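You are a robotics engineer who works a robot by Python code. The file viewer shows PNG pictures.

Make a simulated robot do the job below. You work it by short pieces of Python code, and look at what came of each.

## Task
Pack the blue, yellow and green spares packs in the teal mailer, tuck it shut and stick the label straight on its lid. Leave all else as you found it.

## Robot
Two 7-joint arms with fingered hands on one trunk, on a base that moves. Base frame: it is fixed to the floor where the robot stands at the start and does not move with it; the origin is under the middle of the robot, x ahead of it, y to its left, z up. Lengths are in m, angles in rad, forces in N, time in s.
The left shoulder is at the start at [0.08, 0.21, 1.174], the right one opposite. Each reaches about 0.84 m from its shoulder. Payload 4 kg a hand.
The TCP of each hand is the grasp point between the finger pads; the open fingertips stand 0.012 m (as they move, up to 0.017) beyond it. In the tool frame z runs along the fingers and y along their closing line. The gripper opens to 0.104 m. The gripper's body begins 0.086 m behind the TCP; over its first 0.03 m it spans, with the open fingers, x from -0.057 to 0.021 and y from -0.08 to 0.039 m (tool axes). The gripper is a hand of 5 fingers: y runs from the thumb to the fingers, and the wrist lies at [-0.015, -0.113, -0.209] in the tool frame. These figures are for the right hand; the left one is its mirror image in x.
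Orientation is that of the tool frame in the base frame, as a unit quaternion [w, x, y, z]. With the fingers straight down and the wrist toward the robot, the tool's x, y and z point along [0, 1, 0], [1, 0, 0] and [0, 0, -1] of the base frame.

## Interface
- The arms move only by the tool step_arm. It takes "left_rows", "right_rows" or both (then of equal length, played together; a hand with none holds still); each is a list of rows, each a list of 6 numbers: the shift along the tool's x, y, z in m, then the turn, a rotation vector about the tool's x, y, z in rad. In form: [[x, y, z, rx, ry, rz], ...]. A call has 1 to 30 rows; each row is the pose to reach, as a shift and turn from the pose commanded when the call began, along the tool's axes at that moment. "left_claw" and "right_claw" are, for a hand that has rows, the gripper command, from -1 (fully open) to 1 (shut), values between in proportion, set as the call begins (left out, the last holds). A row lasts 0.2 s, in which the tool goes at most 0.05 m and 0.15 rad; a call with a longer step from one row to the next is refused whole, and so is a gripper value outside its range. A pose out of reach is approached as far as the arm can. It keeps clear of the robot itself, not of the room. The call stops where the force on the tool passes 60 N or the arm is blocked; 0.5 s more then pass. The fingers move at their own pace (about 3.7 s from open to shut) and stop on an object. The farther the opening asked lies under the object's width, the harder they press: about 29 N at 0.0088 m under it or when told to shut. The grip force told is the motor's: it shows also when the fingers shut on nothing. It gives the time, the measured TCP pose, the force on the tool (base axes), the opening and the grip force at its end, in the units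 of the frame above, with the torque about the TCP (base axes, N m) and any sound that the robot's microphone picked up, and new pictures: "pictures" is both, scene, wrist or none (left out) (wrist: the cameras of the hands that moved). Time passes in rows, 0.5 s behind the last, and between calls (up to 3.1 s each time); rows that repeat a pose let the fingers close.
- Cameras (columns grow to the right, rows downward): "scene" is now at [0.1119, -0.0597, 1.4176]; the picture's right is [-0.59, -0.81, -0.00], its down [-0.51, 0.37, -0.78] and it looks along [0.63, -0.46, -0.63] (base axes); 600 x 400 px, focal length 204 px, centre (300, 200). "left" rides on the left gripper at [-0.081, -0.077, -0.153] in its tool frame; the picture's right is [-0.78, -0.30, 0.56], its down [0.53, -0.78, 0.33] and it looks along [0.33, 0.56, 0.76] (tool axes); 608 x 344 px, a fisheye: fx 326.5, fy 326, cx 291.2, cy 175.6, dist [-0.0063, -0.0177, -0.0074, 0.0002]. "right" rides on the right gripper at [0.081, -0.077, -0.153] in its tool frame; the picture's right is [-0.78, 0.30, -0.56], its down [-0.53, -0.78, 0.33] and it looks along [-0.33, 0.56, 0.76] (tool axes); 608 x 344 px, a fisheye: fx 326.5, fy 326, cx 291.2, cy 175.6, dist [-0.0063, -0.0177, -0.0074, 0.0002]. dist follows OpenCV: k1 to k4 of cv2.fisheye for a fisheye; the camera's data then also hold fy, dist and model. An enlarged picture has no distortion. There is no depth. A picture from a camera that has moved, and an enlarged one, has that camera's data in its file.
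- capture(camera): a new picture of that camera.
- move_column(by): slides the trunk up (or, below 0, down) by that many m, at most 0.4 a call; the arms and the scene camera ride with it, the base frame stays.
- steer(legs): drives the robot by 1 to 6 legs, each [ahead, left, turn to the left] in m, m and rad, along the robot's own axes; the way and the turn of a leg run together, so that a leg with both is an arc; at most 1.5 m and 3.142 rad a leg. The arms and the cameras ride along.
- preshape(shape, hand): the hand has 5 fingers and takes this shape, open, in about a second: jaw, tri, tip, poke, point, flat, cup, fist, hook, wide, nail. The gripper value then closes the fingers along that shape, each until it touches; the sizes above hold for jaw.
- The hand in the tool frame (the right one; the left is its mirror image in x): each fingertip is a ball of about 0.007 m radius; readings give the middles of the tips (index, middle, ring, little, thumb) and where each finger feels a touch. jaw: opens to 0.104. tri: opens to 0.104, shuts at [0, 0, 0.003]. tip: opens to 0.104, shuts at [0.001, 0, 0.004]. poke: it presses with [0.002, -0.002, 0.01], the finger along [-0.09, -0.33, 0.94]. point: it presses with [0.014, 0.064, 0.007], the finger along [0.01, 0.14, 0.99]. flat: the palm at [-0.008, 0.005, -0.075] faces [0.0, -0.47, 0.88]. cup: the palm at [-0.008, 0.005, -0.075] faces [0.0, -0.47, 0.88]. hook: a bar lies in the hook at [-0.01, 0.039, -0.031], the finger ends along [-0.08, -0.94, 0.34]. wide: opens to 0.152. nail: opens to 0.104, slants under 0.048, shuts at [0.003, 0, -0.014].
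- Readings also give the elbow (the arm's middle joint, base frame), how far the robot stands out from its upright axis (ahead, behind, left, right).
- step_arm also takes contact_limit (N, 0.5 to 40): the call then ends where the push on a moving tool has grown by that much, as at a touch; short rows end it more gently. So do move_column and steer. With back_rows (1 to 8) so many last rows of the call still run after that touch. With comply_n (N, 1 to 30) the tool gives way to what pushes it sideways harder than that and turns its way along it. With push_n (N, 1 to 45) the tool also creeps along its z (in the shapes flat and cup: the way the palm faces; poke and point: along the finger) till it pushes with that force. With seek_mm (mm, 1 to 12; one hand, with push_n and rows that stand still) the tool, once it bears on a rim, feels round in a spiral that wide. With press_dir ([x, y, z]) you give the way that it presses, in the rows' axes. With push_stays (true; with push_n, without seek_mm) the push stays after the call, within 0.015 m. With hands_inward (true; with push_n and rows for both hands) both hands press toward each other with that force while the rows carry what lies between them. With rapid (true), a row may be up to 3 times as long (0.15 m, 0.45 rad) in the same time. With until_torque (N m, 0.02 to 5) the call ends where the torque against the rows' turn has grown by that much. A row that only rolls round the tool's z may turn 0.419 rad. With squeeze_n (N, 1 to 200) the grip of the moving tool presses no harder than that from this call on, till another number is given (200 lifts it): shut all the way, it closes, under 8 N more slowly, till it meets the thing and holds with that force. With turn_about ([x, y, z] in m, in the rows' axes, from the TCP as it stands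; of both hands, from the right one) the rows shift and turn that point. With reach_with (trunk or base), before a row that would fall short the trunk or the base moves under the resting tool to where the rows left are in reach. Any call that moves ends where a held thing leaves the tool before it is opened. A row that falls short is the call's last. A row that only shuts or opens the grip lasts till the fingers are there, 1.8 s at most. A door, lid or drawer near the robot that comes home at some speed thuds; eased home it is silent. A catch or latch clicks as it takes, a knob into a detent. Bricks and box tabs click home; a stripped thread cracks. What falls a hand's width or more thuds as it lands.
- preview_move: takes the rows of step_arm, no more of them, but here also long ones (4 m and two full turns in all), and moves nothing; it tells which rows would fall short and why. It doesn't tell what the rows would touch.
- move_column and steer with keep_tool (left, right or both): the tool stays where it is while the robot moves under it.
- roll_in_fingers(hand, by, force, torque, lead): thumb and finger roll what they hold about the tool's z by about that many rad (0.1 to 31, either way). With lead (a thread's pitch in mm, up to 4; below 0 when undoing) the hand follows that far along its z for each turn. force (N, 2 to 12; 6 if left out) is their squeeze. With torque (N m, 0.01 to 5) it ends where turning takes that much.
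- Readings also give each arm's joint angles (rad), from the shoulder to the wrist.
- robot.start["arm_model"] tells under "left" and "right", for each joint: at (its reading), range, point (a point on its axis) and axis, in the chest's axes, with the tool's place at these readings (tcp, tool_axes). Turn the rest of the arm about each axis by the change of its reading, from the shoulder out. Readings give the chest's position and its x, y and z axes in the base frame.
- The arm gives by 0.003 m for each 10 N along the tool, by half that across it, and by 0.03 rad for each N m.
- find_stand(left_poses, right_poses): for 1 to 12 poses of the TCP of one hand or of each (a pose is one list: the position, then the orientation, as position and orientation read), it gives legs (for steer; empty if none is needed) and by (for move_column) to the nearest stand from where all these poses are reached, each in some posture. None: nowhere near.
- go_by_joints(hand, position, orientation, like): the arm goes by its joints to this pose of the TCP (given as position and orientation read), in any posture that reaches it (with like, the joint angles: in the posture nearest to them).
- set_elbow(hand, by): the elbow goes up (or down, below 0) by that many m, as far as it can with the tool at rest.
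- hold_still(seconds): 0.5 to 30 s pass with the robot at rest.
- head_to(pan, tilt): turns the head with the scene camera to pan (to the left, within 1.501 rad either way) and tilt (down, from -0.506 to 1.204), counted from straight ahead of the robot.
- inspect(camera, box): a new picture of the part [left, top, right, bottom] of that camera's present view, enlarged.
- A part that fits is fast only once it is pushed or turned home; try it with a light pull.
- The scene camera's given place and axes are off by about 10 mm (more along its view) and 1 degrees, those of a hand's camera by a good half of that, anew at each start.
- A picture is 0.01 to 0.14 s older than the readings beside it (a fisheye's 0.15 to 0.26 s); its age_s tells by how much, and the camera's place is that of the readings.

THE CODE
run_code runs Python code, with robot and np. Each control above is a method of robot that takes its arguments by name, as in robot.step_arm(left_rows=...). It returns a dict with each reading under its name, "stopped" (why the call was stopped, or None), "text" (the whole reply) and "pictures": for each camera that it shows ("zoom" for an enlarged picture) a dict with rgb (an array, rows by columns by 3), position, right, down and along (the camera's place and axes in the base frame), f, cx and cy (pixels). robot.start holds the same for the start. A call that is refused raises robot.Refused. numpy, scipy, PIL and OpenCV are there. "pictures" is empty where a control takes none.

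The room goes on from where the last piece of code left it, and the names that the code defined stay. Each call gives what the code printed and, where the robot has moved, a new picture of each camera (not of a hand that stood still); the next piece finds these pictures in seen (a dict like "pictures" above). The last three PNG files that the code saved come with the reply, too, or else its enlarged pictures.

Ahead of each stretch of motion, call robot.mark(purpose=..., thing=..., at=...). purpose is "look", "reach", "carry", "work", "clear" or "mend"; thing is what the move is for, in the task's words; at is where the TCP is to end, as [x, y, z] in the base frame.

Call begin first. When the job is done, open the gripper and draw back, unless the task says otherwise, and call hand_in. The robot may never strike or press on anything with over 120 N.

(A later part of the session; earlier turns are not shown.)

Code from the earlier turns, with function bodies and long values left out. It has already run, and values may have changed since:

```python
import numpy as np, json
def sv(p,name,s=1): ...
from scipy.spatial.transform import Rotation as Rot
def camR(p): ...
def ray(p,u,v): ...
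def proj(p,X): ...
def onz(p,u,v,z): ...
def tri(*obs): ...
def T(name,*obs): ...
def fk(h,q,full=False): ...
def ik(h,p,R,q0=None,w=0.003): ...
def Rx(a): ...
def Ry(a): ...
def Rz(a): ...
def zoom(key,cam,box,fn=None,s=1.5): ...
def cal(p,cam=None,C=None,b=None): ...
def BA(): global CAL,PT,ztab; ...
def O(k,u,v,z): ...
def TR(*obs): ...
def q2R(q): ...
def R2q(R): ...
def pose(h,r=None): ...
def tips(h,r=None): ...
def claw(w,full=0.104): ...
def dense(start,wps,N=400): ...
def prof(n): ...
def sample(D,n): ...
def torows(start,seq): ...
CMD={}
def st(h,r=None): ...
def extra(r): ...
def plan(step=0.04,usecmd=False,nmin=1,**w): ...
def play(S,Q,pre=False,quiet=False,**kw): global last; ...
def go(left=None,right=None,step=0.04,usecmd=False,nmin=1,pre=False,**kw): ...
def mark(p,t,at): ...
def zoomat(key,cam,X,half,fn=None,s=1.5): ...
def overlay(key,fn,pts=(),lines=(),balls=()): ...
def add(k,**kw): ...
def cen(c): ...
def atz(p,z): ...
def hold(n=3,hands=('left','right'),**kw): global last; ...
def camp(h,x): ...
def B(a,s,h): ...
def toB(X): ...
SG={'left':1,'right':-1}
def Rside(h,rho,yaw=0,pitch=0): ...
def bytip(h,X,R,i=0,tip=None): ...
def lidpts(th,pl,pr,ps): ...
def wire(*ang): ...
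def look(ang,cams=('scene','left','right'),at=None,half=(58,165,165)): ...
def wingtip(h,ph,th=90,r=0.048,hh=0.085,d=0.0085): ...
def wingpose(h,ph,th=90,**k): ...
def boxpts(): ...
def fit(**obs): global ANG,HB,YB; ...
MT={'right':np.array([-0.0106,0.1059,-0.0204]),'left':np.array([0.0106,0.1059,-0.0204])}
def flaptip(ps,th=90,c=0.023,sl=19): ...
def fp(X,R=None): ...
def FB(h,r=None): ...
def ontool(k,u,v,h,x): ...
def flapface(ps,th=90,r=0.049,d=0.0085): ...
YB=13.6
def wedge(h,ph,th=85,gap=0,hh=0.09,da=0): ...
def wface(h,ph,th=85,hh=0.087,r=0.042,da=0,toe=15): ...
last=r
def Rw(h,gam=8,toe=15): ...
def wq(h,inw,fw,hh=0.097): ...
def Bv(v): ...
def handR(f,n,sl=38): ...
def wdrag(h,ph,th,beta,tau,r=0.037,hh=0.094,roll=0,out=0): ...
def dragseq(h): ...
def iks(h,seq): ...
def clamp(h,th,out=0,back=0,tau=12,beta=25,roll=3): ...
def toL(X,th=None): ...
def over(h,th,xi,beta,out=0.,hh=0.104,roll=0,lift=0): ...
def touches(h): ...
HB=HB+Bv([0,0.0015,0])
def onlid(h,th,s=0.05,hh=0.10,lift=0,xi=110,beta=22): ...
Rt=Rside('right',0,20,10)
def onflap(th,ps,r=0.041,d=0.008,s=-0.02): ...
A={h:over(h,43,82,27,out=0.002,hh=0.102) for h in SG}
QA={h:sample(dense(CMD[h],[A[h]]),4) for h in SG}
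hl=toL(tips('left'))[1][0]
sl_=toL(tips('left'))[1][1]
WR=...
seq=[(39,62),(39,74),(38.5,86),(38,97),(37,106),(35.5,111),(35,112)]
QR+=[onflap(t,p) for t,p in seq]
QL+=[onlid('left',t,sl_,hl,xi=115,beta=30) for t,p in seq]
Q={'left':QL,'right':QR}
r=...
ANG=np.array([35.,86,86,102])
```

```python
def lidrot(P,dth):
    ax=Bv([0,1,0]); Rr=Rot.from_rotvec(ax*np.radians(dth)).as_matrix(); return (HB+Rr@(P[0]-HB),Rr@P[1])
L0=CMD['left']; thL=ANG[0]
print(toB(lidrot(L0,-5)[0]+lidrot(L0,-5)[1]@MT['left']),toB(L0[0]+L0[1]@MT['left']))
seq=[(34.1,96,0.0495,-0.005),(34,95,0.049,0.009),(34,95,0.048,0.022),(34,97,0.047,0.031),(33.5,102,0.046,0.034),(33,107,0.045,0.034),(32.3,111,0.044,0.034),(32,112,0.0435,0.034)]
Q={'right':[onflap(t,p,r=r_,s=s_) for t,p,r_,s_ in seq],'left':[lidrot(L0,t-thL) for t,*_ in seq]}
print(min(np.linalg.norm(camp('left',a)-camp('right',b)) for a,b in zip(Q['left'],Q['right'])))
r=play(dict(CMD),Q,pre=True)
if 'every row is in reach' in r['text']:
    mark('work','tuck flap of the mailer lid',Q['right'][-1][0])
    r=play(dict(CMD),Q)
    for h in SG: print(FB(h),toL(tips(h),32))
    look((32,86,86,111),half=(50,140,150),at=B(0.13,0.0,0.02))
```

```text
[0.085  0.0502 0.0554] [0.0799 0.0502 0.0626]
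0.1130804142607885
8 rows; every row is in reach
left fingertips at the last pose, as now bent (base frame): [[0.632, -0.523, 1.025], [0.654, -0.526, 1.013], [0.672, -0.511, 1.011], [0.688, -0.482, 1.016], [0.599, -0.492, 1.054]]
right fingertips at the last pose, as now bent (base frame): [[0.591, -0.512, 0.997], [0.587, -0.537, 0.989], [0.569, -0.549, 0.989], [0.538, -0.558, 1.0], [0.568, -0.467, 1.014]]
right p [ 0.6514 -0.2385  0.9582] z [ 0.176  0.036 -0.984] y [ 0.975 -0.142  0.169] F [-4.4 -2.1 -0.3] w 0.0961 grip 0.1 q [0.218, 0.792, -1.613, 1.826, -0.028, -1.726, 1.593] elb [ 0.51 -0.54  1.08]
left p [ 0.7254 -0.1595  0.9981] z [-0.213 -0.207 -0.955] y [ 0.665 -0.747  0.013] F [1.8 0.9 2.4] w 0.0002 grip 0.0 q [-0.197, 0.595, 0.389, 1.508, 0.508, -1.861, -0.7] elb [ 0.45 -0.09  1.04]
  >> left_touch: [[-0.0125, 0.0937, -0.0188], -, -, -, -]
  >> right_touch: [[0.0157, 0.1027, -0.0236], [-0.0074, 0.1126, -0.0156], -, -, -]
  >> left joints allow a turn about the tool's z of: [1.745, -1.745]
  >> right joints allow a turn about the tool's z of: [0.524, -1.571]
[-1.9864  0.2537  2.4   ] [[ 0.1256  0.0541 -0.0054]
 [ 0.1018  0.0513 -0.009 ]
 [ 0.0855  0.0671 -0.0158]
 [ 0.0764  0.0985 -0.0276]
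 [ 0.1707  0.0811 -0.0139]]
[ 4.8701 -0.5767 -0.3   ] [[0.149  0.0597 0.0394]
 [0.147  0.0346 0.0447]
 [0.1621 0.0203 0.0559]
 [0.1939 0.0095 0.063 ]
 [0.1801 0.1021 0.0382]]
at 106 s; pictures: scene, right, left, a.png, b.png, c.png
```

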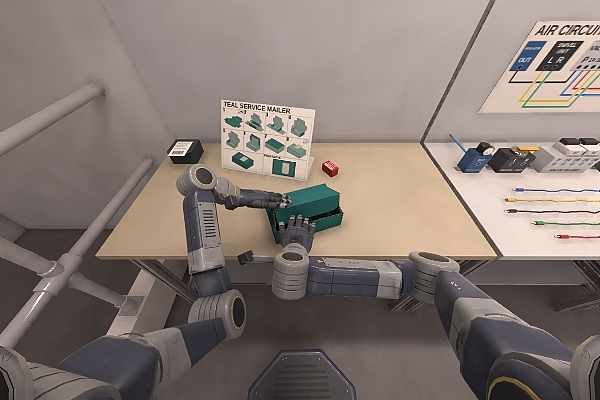

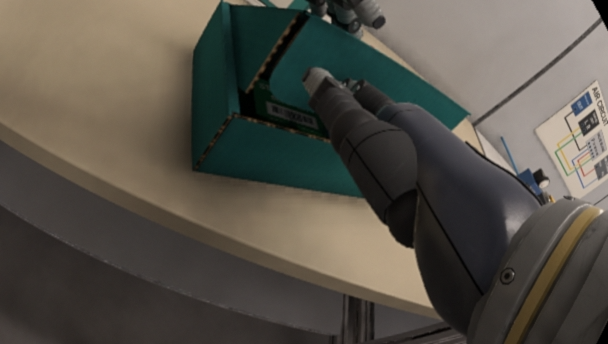

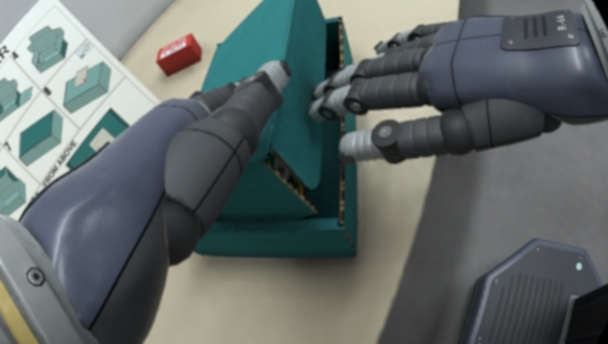

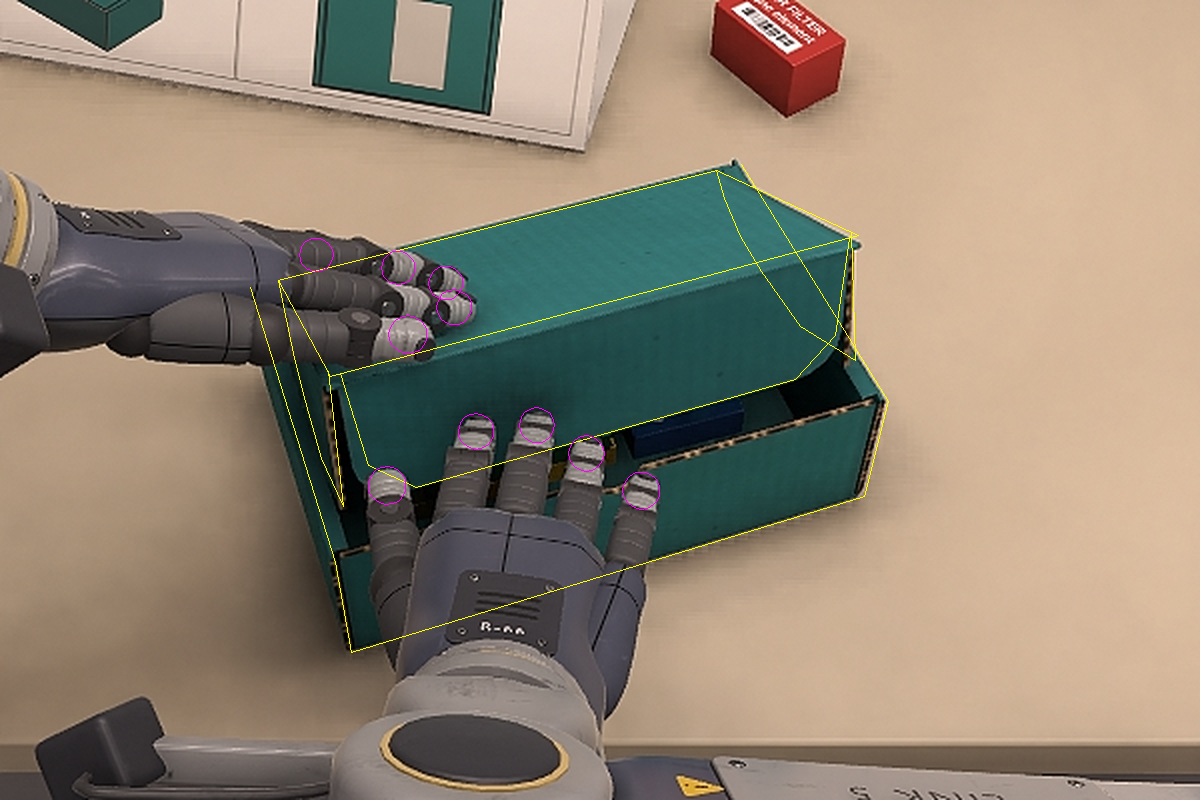

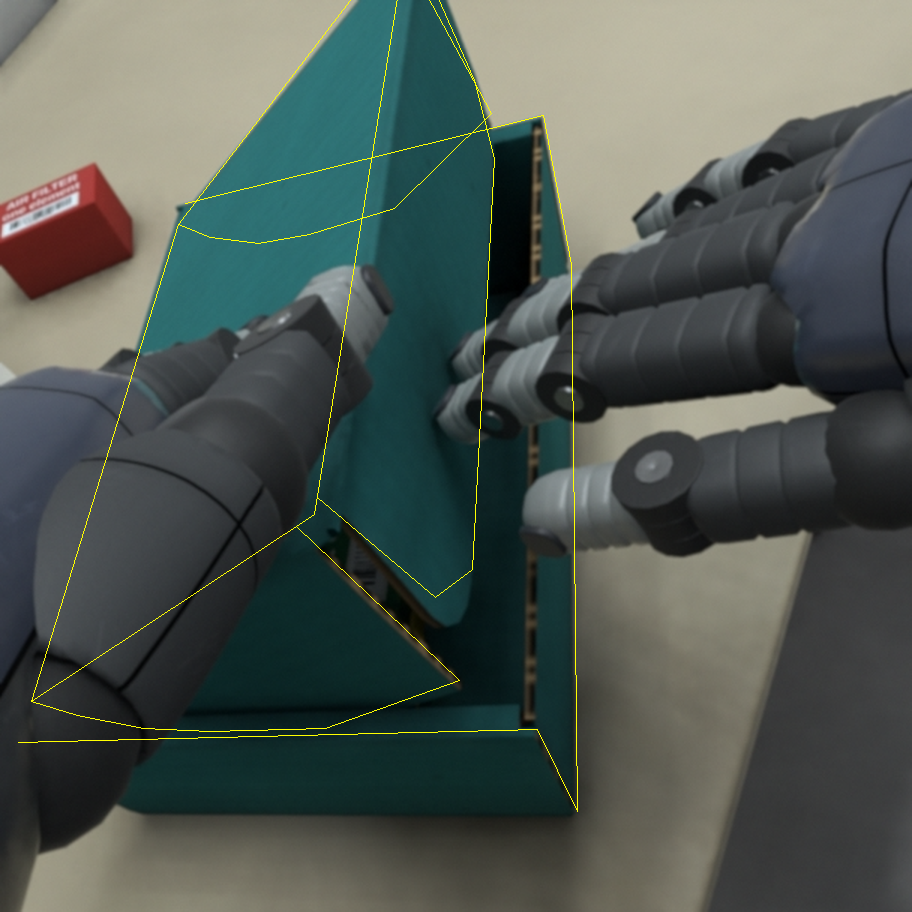

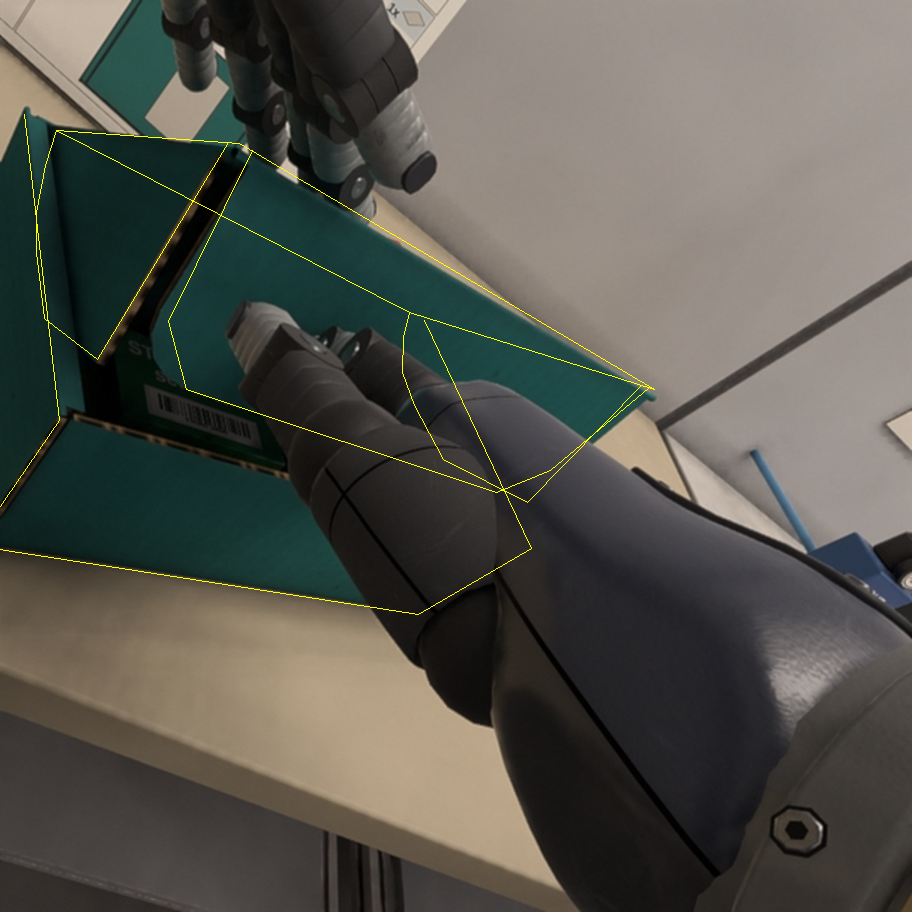

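```python
seq=[(30.5,112,0.0435,0.034),(28,111.5,0.0435,0.034),(25.5,111,0.043,0.034),(23,110,0.0425,0.034),(21.5,109,0.042,0.034),(21,108.5,0.042,0.034)]
Q={'right':[onflap(t,p,r=r_,s=s_) for t,p,r_,s_ in seq],'left':[lidrot(L0,t-thL) for t,*_ in seq]}
print(min(np.linalg.norm(camp('left',a)-camp('right',b)) for a,b in zip(Q['left'],Q['right'])))
mark('work','mailer lid and tuck flap',Q['right'][-1][0])
r=play(dict(CMD),Q,contact_limit=10)
for h in SG: print(FB(h),toB(tips(h)))
look((20,86,86,108),half=(50,140,150),at=B(0.13,0.0,0.02))
```

```text
0.08055320600689561
right p [ 0.644  -0.2413  0.9309] z [ 0.176  0.033 -0.984] y [ 0.975 -0.14   0.17 ] F [-2.3 -0.7 -0.8] w 0.0961 grip 0.0 q [0.262, 0.742, -1.684, 1.798, -0.082, -1.672, 1.621] elb [ 0.5  -0.55  1.07]
left p [ 0.7197 -0.1629  0.9709] z [-0.031 -0.144 -0.989] y [ 0.655 -0.751  0.089] F [0.3 0.6 2.9] w 0.0002 grip 0.0 q [-0.246, 0.422, 0.374, 1.649, 0.51, -1.669, -0.798] elb [ 0.41 -0.08  1.01]
  >> left_touch: [[-0.0131, 0.0957, -0.0211], [0.0108, 0.1045, -0.0142], -, -, -]
  >> right_touch: [[0.0163, 0.104, -0.023], [-0.0054, 0.1133, -0.0172], -, -, -]
  >> left joints allow a turn about the tool's z of: [2.793, -1.745]
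  >> right joints allow a turn about the tool's z of: [0.524, -1.745]
[-0.4677  0.4373  2.9   ] [[0.1171 0.0504 0.0536]
 [0.0915 0.0492 0.0459]
 [0.0749 0.0656 0.0455]
 [0.0622 0.097  0.0534]
 [0.1552 0.0796 0.0738]]
[ 2.416   0.1143 -0.8   ] [[0.1551 0.0596 0.0182]
 [0.1563 0.0364 0.0118]
 [0.1754 0.0205 0.0126]
 [0.2056 0.0094 0.0222]
 [0.1808 0.102  0.0357]]
at 108 s; pictures: scene, right, left, a.png, b.png, c.png
```

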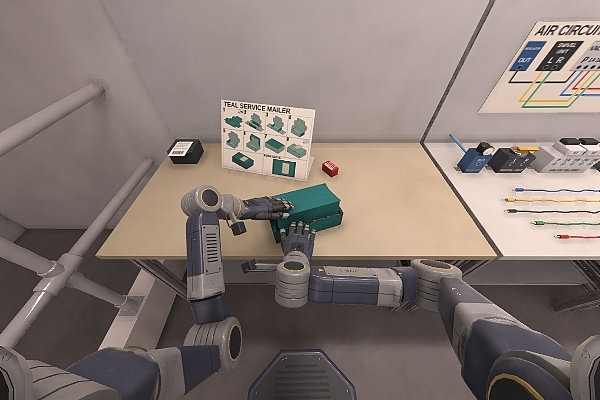

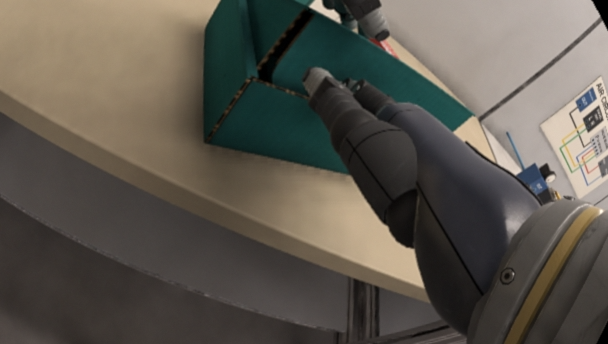

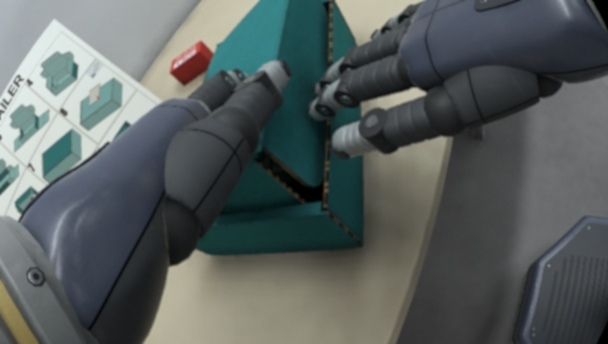

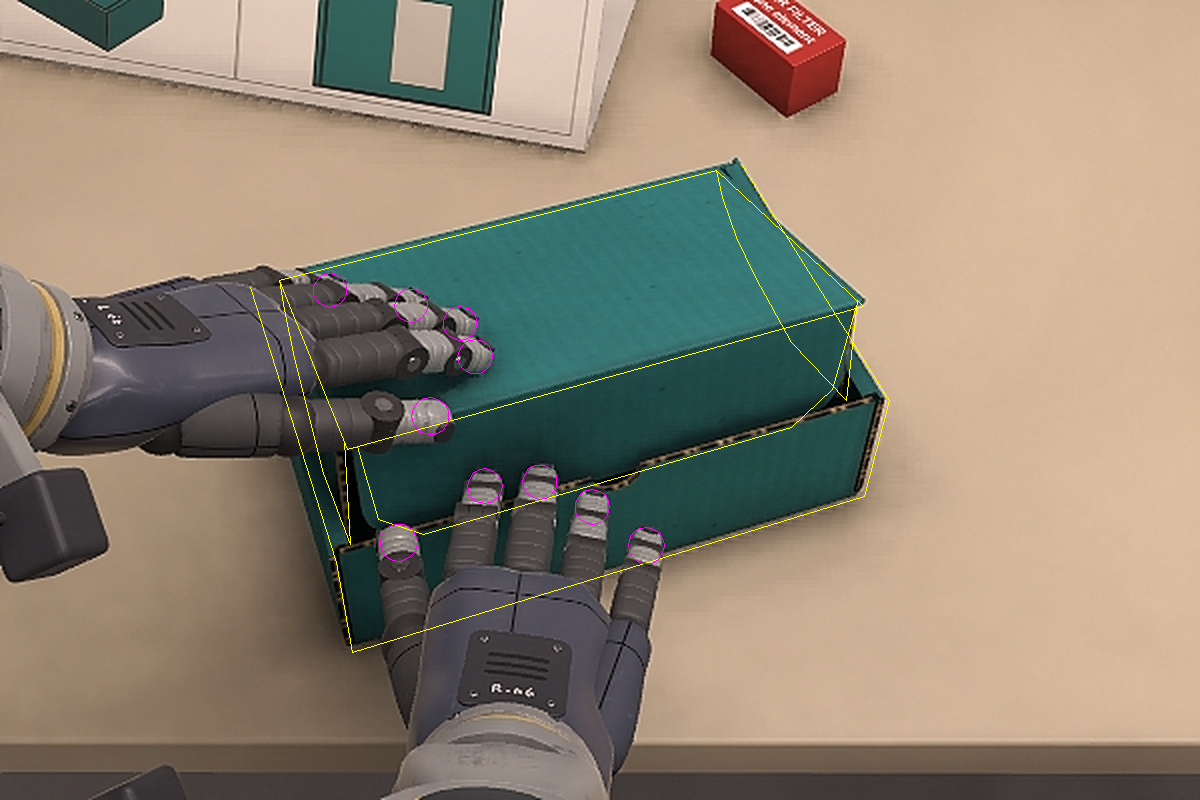

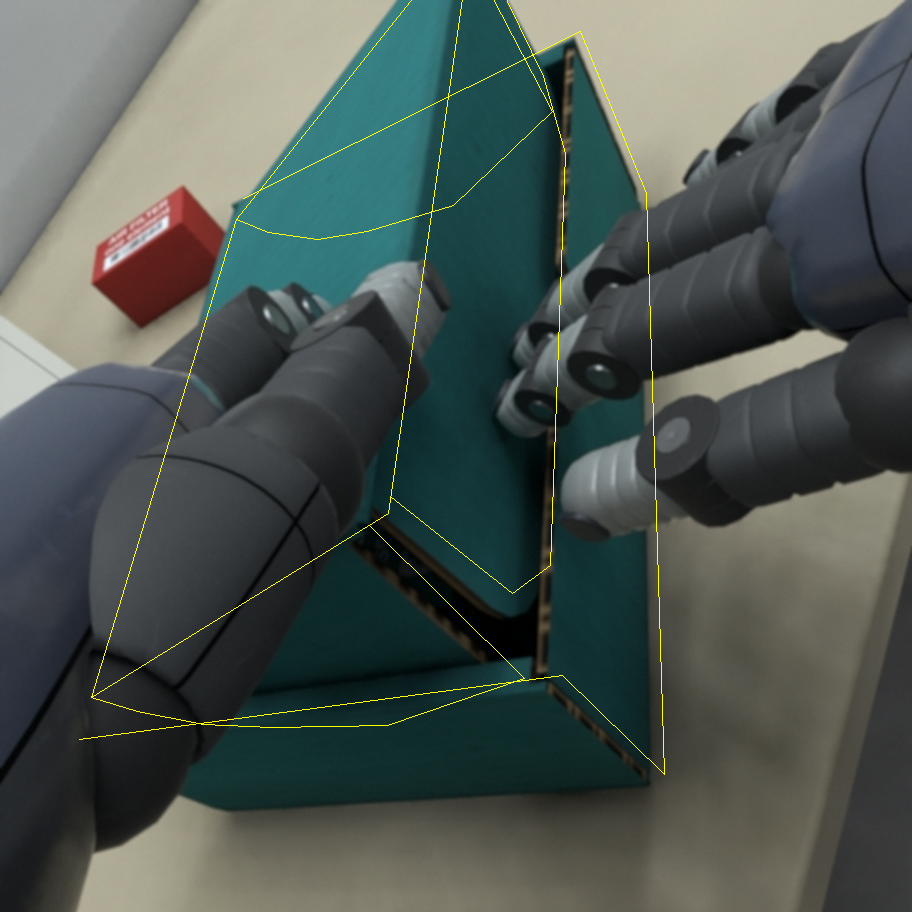

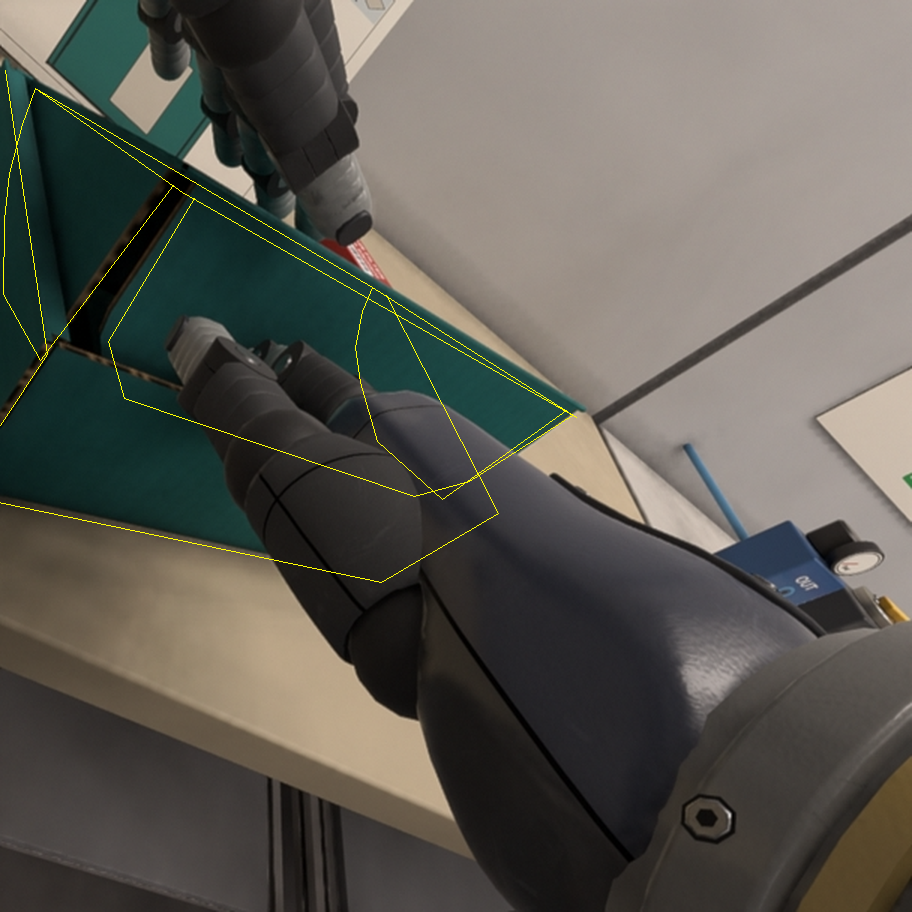

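```python
HB=HB+Bv([-0.002,0.001,0])
Rt2=Rside('right',0,32,10)
def ontop(th,lift=0,s=-0.055,hh=0.112):
    t=np.radians(th); return bytip('right',B(hh*np.cos(t)-(0.0085+lift)*np.sin(t),s,hh*np.sin(t)+(0.0085+lift)*np.cos(t)),Rt2,tip=MT['right'])
WR=[bytip('right',B(0.175,0.01,0.025),Rt,tip=MT['right']),bytip('right',B(0.165,-0.04,0.065),Rside('right',0,25,10),tip=MT['right']),ontop(10,0.018),ontop(7,0.002)]
QR=sample(dense(CMD['right'],WR),10)
L1=CMD['left']; QL=[lidrot(L1,t-21) for t in (21,21,21,20,18,15,12,9.5,7.5,6.5)]
Q={'left':QL,'right':QR}
print([np.linalg.norm(camp('left',a)-camp('right',b)).round(3) for a,b in zip(QL,QR)])
mark('work','mailer lid',ontop(0)[0])
r=play(dict(CMD),Q)
Q={'left':[lidrot(L1,t-21) for t in (5,3.5,2,0.5,-0.8,-2,-3)],'right':[ontop(t) for t in (5.5,3.8,2.2,0.7,-0.6,-1.8,-2.8)]}
r=play(dict(CMD),Q,contact_limit=7)
for h in SG: print(FB(h),toB(tips(h)))
look((0,88,88,90),half=(50,140,150),at=B(0.11,0.0,0.0))
```

```text
[np.float64(0.085), np.float64(0.093), np.float64(0.099), np.float64(0.102), np.float64(0.106), np.float64(0.092), np.float64(0.09), np.float64(0.095), np.float64(0.094), np.float64(0.093)]
left p [ 0.7209 -0.1618  0.9331] z [ 0.201 -0.062 -0.978] y [ 0.619 -0.765  0.176] F [ 0.2 -0.3  1.7] w 0.0961 grip 0.1 q [-0.305, 0.202, 0.351, 1.738, 0.524, -1.337, -0.949] elb [ 0.34 -0.07  1.  ]
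right p [ 0.7191 -0.3006  0.9431] z [ 0.168  0.056 -0.984] y [ 0.96  -0.236  0.15 ] F [-0.3 -0.4 -0.4] w 0.0961 grip 0.1 q [0.457, 0.833, -1.623, 1.747, 0.038, -1.517, 1.538] elb [ 0.5  -0.59  1.1 ]
  >> left_touch: [[-0.0135, 0.0951, -0.0186], -, -, -, -]
  >> left joints allow a turn about the tool's z of: [3.142, -1.745]
  >> right joints allow a turn about the tool's z of: [0.873, -1.396]
left p [ 0.7262 -0.1609  0.9118] z [ 0.362 -0.023 -0.932] y [ 0.585 -0.772  0.247] F [-0.9 -0.2  4.2] w 0.0961 grip 0.0 q [-0.333, 0.07, 0.33, 1.738, 0.565, -1.065, -1.077] elb [ 0.31 -0.06  0.99]
right p [ 0.7174 -0.3007  0.9225] z [ 0.178  0.053 -0.983] y [ 0.958 -0.238  0.161] F [ 0.4 -0.3  2.1] w 0.0961 grip 0.0 q [0.478, 0.794, -1.667, 1.714, -0.012, -1.473, 1.56] elb [ 0.49 -0.59  1.08]
  >> left_touch: [[-0.012, 0.097, -0.0219], [0.0088, 0.1053, -0.0138], -, -, -]
  >> right_touch: [-, [-0.0109, 0.1062, -0.0147], -, -, -]
  >> left joints allow a turn about the tool's z of: [3.491, -1.571]
  >> right joints allow a turn about the tool's z of: [1.047, -1.571]
[0.9127 0.1301 4.2   ] [[0.1274 0.0498 0.0035]
 [0.1031 0.0499 0.0061]
 [0.0879 0.0648 0.0131]
 [0.0794 0.0963 0.0251]
 [0.1727 0.079  0.0058]]
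[-0.3299 -0.3757  2.1   ] [[ 0.1105 -0.0304  0.0104]
 [ 0.1127 -0.0551  0.0039]
 [ 0.1306 -0.0687  0.0054]
 [ 0.1651 -0.0757  0.0112]
 [ 0.1319  0.0136  0.0281]]
at 113 s; pictures: scene, right, left, a.png, b.png, c.png
```

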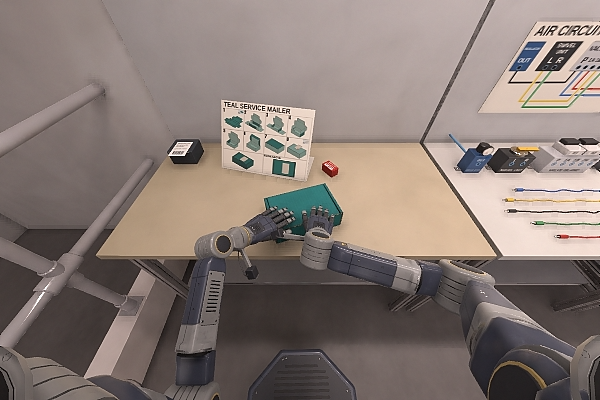

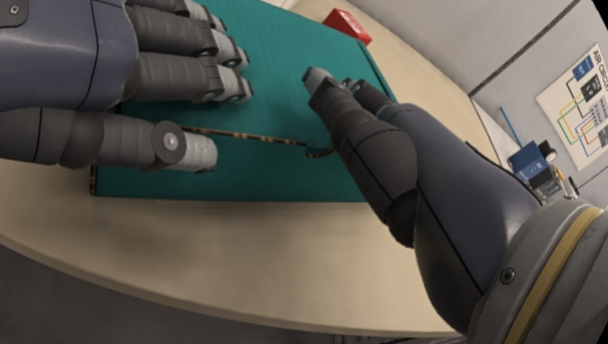

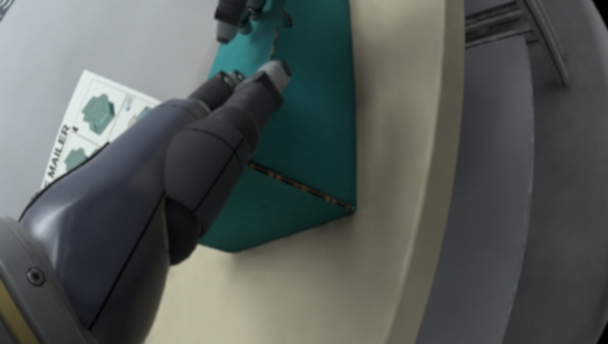

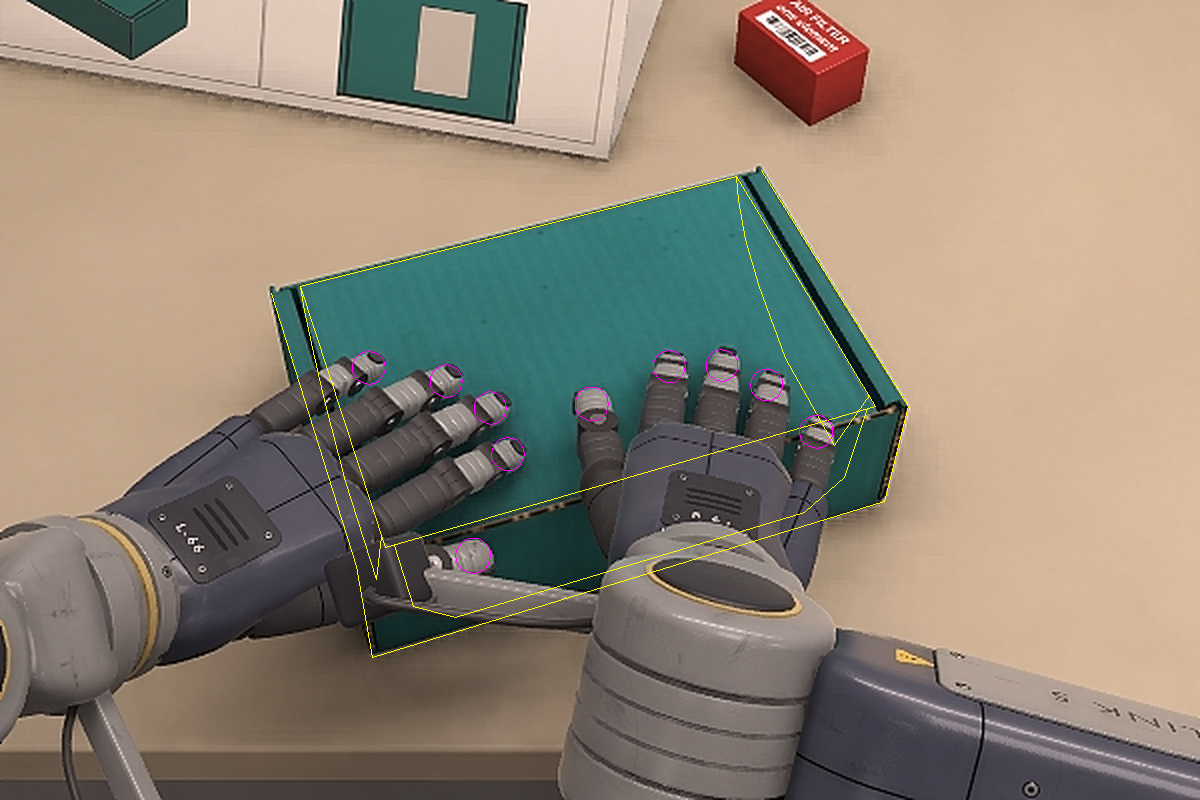

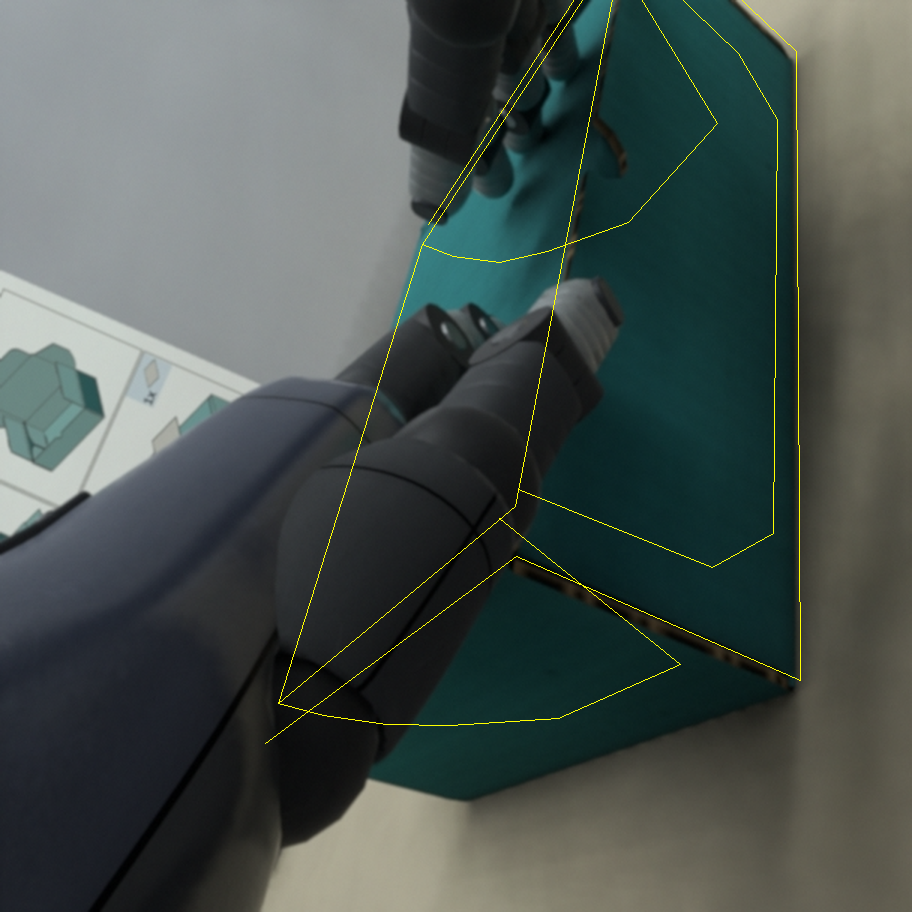

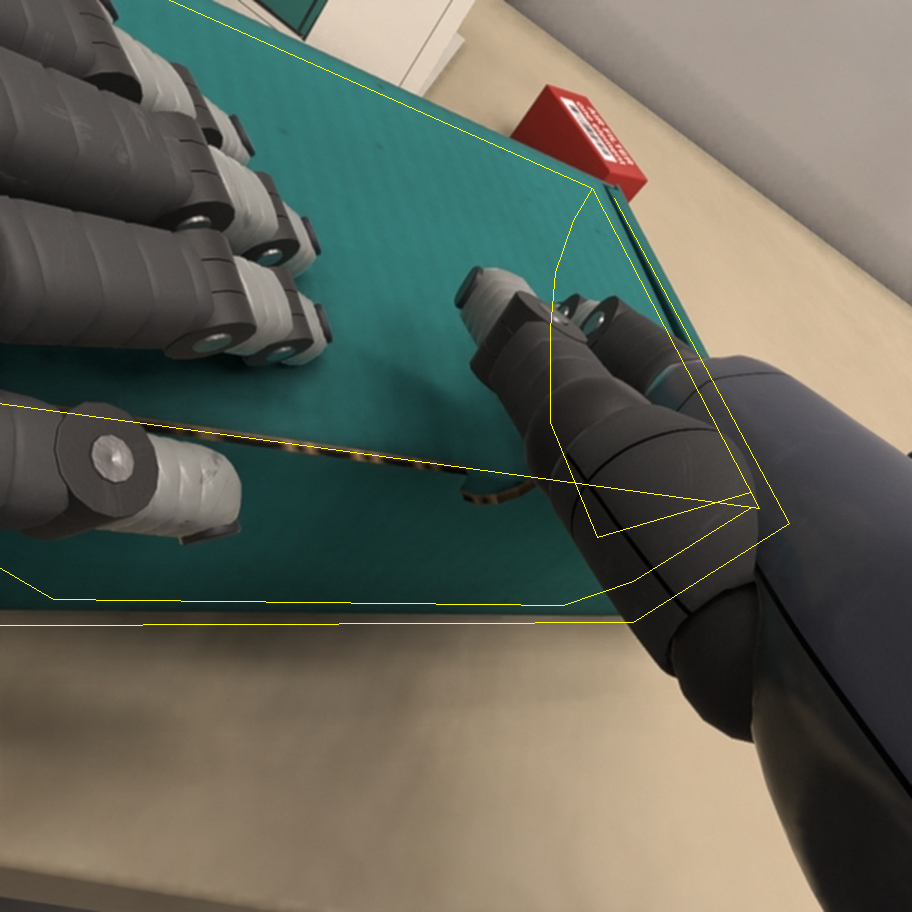

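```python
mark('work','mailer lid',CMD['right'][0]-[0,0,0.004])
Q={h:[(CMD[h][0]-[0,0,d],CMD[h][1]) for d in (0.002,0.004,0.004)] for h in SG}
r=play(dict(CMD),Q,contact_limit=12)
for h in SG: print(FB(h),toB(tips(h))[:3])
Rn=Rside('left',0,0,5)
WL=[(CMD['left'][0]+Bv([0.004,0.003,0.025]),CMD['left'][1]),bytip('left',B(0.165,0.09,0.028),Rside('left',0,-22,8),tip=MT['left']),bytip('left',B(0.178,0.095,-0.022),Rside('left',0,-18,5),tip=MT['left'])]
S,Q=plan(0.035,usecmd=True,left=WL,right=[(CMD['right'][0]+[0,0,0.002],CMD['right'][1])])
print([np.linalg.norm(camp('left',a)-camp('right',b)).round(3) for a,b in zip(Q['left'],Q['right'])])
ft=np.array(last['left_fingertips'])
for p,R in Q['left']: print(toB(p+ft@R.T)[[0,1,4]].round(3).tolist(),toB(camp('left',(p,R))).round(2))
print('right cam',toB(camp('right',Q['right'][-1])),'right wrist',toB(Q['right'][-1][0]+Q['right'][-1][1]@np.array([-0.015,-0.113,-0.209])))
r=play(S,Q,pre=True)
```

```text
left p [ 0.7255 -0.1593  0.91  ] z [ 0.369 -0.034 -0.929] y [ 0.585 -0.768  0.261] F [-0.1 -1.8  8.1] w 0.0 grip 0.0 q [-0.332, 0.059, 0.332, 1.733, 0.586, -1.045, -1.089] elb [ 0.3  -0.06  0.99]
right p [ 0.7178 -0.2996  0.918 ] z [ 0.179  0.052 -0.982] y [ 0.958 -0.235  0.163] F [-1.3 -0.   1. ] w 0.0961 grip 0.0 q [0.473, 0.799, -1.684, 1.702, -0.014, -1.466, 1.581] elb [ 0.49 -0.59  1.09]
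  >> left_touch: [[-0.0116, 0.096, -0.0219], [0.0095, 0.1051, -0.0145], -, -, -]
  >> right_touch: [-, -, [-0.0329, 0.0973, -0.0212], -, -]
  >> left joints allow a turn about the tool's z of: [3.491, -1.571]
  >> right joints allow a turn about the tool's z of: [1.047, -1.571]
[ 0.6744 -1.6568  8.1   ] [[0.1274 0.0513 0.0032]
 [0.1032 0.0523 0.0057]
 [0.088  0.0674 0.0125]]
[1.2349 0.4061 1.    ] [[ 0.1097 -0.0293  0.006 ]
 [ 0.1103 -0.0565  0.0069]
 [ 0.1314 -0.0693  0.0032]]
[np.float64(0.104), np.float64(0.1), np.float64(0.095), np.float64(0.095), np.float64(0.098), np.float64(0.106), np.float64(0.116), np.float64(0.128), np.float64(0.14), np.float64(0.15), np.float64(0.157), np.float64(0.16), np.float64(0.162)]
[[0.128, 0.05, 0.007], [0.104, 0.051, 0.01], [0.174, 0.08, 0.01]] [0.29 0.2  0.07]
[[0.13, 0.053, 0.022], [0.106, 0.055, 0.024], [0.176, 0.082, 0.025]] [0.29 0.2  0.08]
[[0.13, 0.056, 0.026], [0.106, 0.06, 0.028], [0.179, 0.08, 0.031]] [0.31 0.19 0.09]
[[0.133, 0.058, 0.03], [0.11, 0.064, 0.03], [0.184, 0.077, 0.035]] [0.32 0.17 0.1 ]
[[0.138, 0.059, 0.032], [0.116, 0.067, 0.032], [0.19, 0.074, 0.039]] [0.33 0.16 0.1 ]
[[0.145, 0.06, 0.033], [0.123, 0.07, 0.033], [0.198, 0.07, 0.042]] [0.34 0.14 0.11]
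[[0.153, 0.061, 0.034], [0.132, 0.073, 0.033], [0.207, 0.066, 0.044]] [0.36 0.12 0.12]
[[0.162, 0.063, 0.034], [0.142, 0.077, 0.032], [0.215, 0.063, 0.045]] [0.37 0.11 0.12]
[[0.17, 0.066, 0.033], [0.152, 0.082, 0.031], [0.223, 0.062, 0.046]] [0.38 0.09 0.13]
[[0.178, 0.07, 0.032], [0.161, 0.088, 0.029], [0.23, 0.061, 0.046]] [0.38 0.08 0.13]
[[0.186, 0.075, 0.015], [0.171, 0.093, 0.011], [0.237, 0.062, 0.031]] [0.39 0.07 0.12]
[[0.19, 0.076, -0.008], [0.176, 0.095, -0.012], [0.24, 0.062, 0.009]] [0.39 0.07 0.1 ]
[[0.192, 0.077, -0.018], [0.178, 0.096, -0.022], [0.242, 0.062, -0.001]] [0.39 0.06 0.09]
right cam [0.2403 0.1196 0.1131] right wrist [0.3301 0.0573 0.1541]
13 rows; every row is in reach
left fingertips at the last pose, as now bent (base frame): [[0.548, -0.49, 0.936], [0.564, -0.473, 0.932], [0.564, -0.45, 0.936], [0.55, -0.421, 0.946], [0.497, -0.502, 0.953]]
right fingertips at the last pose, as now bent (base frame): [[0.622, -0.603, 0.959], [0.62, -0.629, 0.96], [0.598, -0.641, 0.957], [0.564, -0.644, 0.961], [0.604, -0.557, 0.978]]
at 114 s; pictures: scene, right, left
```

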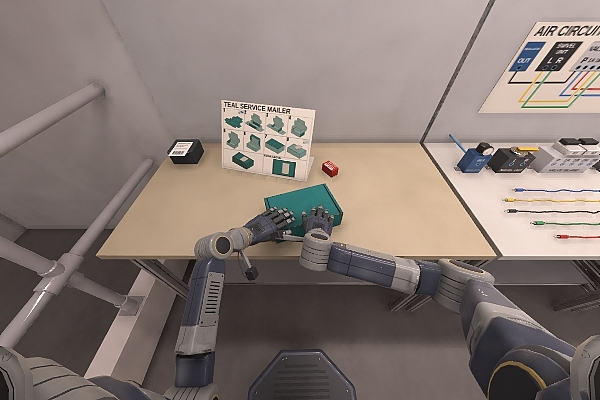

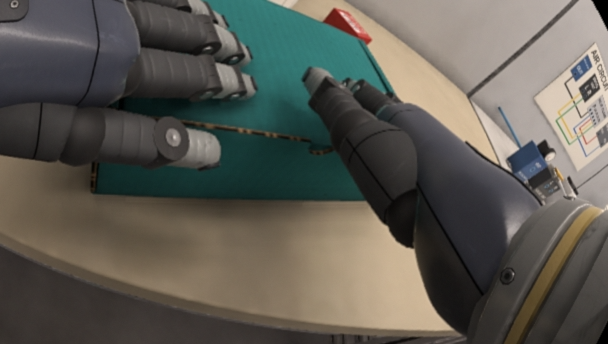

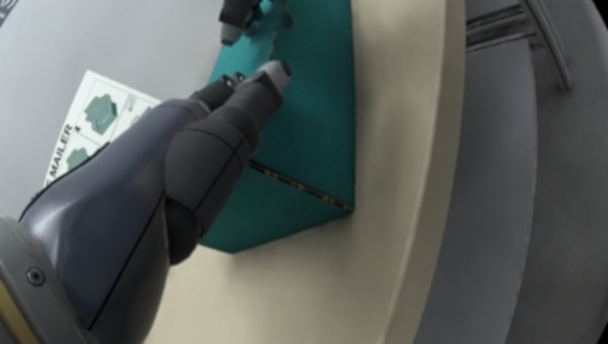

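```python
def spheres(h,P,shape_tips=None):
    m=np.array([1 if h=='right' else -1,1,1]); ft=np.array(last[h+'_fingertips'] if shape_tips is None else shape_tips)
    L=[([-0.015,-0.113,-0.209],0.06),([-0.015,-0.08,-0.165],0.045),([-0.015,-0.05,-0.128],0.035),([0.0,-0.015,-0.1],0.024),([-0.035,-0.015,-0.1],0.024),([0.0,0.022,-0.078],0.019),([-0.035,0.022,-0.078],0.019),([0.088,-0.086,-0.165],0.028),([0.05,-0.08,-0.16],0.014)]
    L=[(np.array(c)*m,r) for c,r in L]+[(t,0.008) for t in ft]+[((t+np.array([t[0]*0.7,0.03,-0.07]))/2,0.012) for t in ft[:4]]+[((ft[4]+np.array([0.005,-0.02,-0.088])*m)/2,0.014)]
    return [(P[0]+P[1]@c,r) for c,r in L]
def gapLR(a,b): return round(float(min(np.linalg.norm(c-d)-r-s for c,r in spheres('left',a) for d,s in spheres('right',b))),3)
print('now',gapLR(pose('left'),pose('right')))
piv=CMD['right'][0]+CMD['right'][1]@MT['right']
Rt3=Rside('right',0,-8,6)
QR=sample(dense(CMD['right'],[bytip('right',piv+[0,0,0.001],Rt3,tip=MT['right'])]),8)
WL=[(CMD['left'][0]+Bv([0.004,0.003,0.025]),CMD['left'][1]),bytip('left',B(0.165,0.09,0.028),Rside('left',0,-36,8),tip=MT['left']),bytip('left',B(0.176,0.092,-0.02),Rside('left',0,-32,5),tip=MT['left'])]
QL=sample(dense(CMD['left'],WL),11)
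Q={'left':QL,'right':QR+[QR[-1]]*3}
R2=Rz(-19)
QP=[(piv+Rz(a)@(QL[-1][0]+QL[-1][1]@MT['left']+Bv([-0.0095,0,0])*k-piv)-QL[-1][1]@MT['left'],QL[-1][1]) for a,k in ((0,0.6),(-2,1),(-6,1),(-10,1),(-14,1),(-17,1),(-19,1))]
Q={'left':Q['left']+QP,'right':Q['right']+[QR[-1]]*len(QP)}
g=[gapLR(a,b) for a,b in zip(Q['left'],Q['right'])]; print(g)
r=play(dict(CMD),Q,pre=True)
```

```text
now 0.026
[0.026, 0.028, 0.036, 0.043, 0.051, 0.059, 0.067, 0.073, 0.067, 0.065, 0.064, 0.061, 0.057, 0.055, 0.053, 0.052, 0.051, 0.05]
18 rows; every row is in reach
left fingertips at the last pose, as now bent (base frame): [[0.607, -0.484, 0.938], [0.626, -0.471, 0.934], [0.633, -0.449, 0.938], [0.626, -0.417, 0.949], [0.555, -0.483, 0.955]]
right fingertips at the last pose, as now bent (base frame): [[0.606, -0.605, 0.956], [0.621, -0.627, 0.959], [0.611, -0.649, 0.958], [0.588, -0.673, 0.966], [0.563, -0.579, 0.974]]
at 114 s; pictures: scene
```

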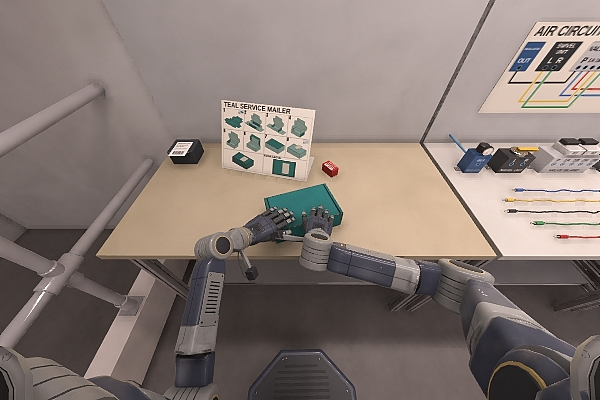

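```python
WL[1]=bytip('left',B(0.172,0.09,0.026),Rside('left',0,-36,8),tip=MT['left'])
Q['left']=sample(dense(CMD['left'],WL),11)+QP
mark('mend','teal mailer (square it up again)',QP[-1][0])
r=play(dict(CMD),Q)
HB=piv+Rz(-19)@(HB-piv); YB-=19
for h in SG: print(FB(h),toB(tips(h))[:3])
look((0,88,88,90),half=(50,140,150),at=B(0.08,0.0,0.0))
```

```text
left p [ 0.6571 -0.1737  0.9065] z [ 0.091  0.03  -0.995] y [ 0.968 -0.237  0.081] F [-1.8 -0.7 -0.5] w 0.0 grip 0.2 q [-0.464, -0.07, 0.093, 1.948, -0.129, -1.164, 0.12] elb [ 0.27 -0.04  1.  ]
right p [ 0.7189 -0.3744  0.9245] z [ 0.119  0.039 -0.992] y [0.889 0.441 0.124] F [1.8 0.9 4.6] w 0.0961 grip 0.1 q [0.913, 1.182, -1.97, 1.808, 0.449, -0.74, 0.932] elb [ 0.47 -0.71  1.19]
  >> left_touch: [-, [0.0126, 0.112, -0.0175], -, -, -]
  >> right_touch: [-, [-0.0112, 0.1058, -0.0154], -, -, -]
  >> left joints allow a turn about the tool's z of: [4.014, -3.491]
  >> right joints allow a turn about the tool's z of: [2.443, -0.698]
[ 1.7435 -0.7551 -0.5   ] [[ 0.1814  0.073  -0.0162]
 [ 0.1678  0.0914 -0.0214]
 [ 0.1697  0.1153 -0.014 ]]
[-1.7955  0.8866  4.6   ] [[ 0.1302 -0.0405  0.0078]
 [ 0.1102 -0.0566  0.0042]
 [ 0.1084 -0.0799  0.007 ]]
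at 118 s; pictures: scene, right, left, a.png, b.png, c.png
```

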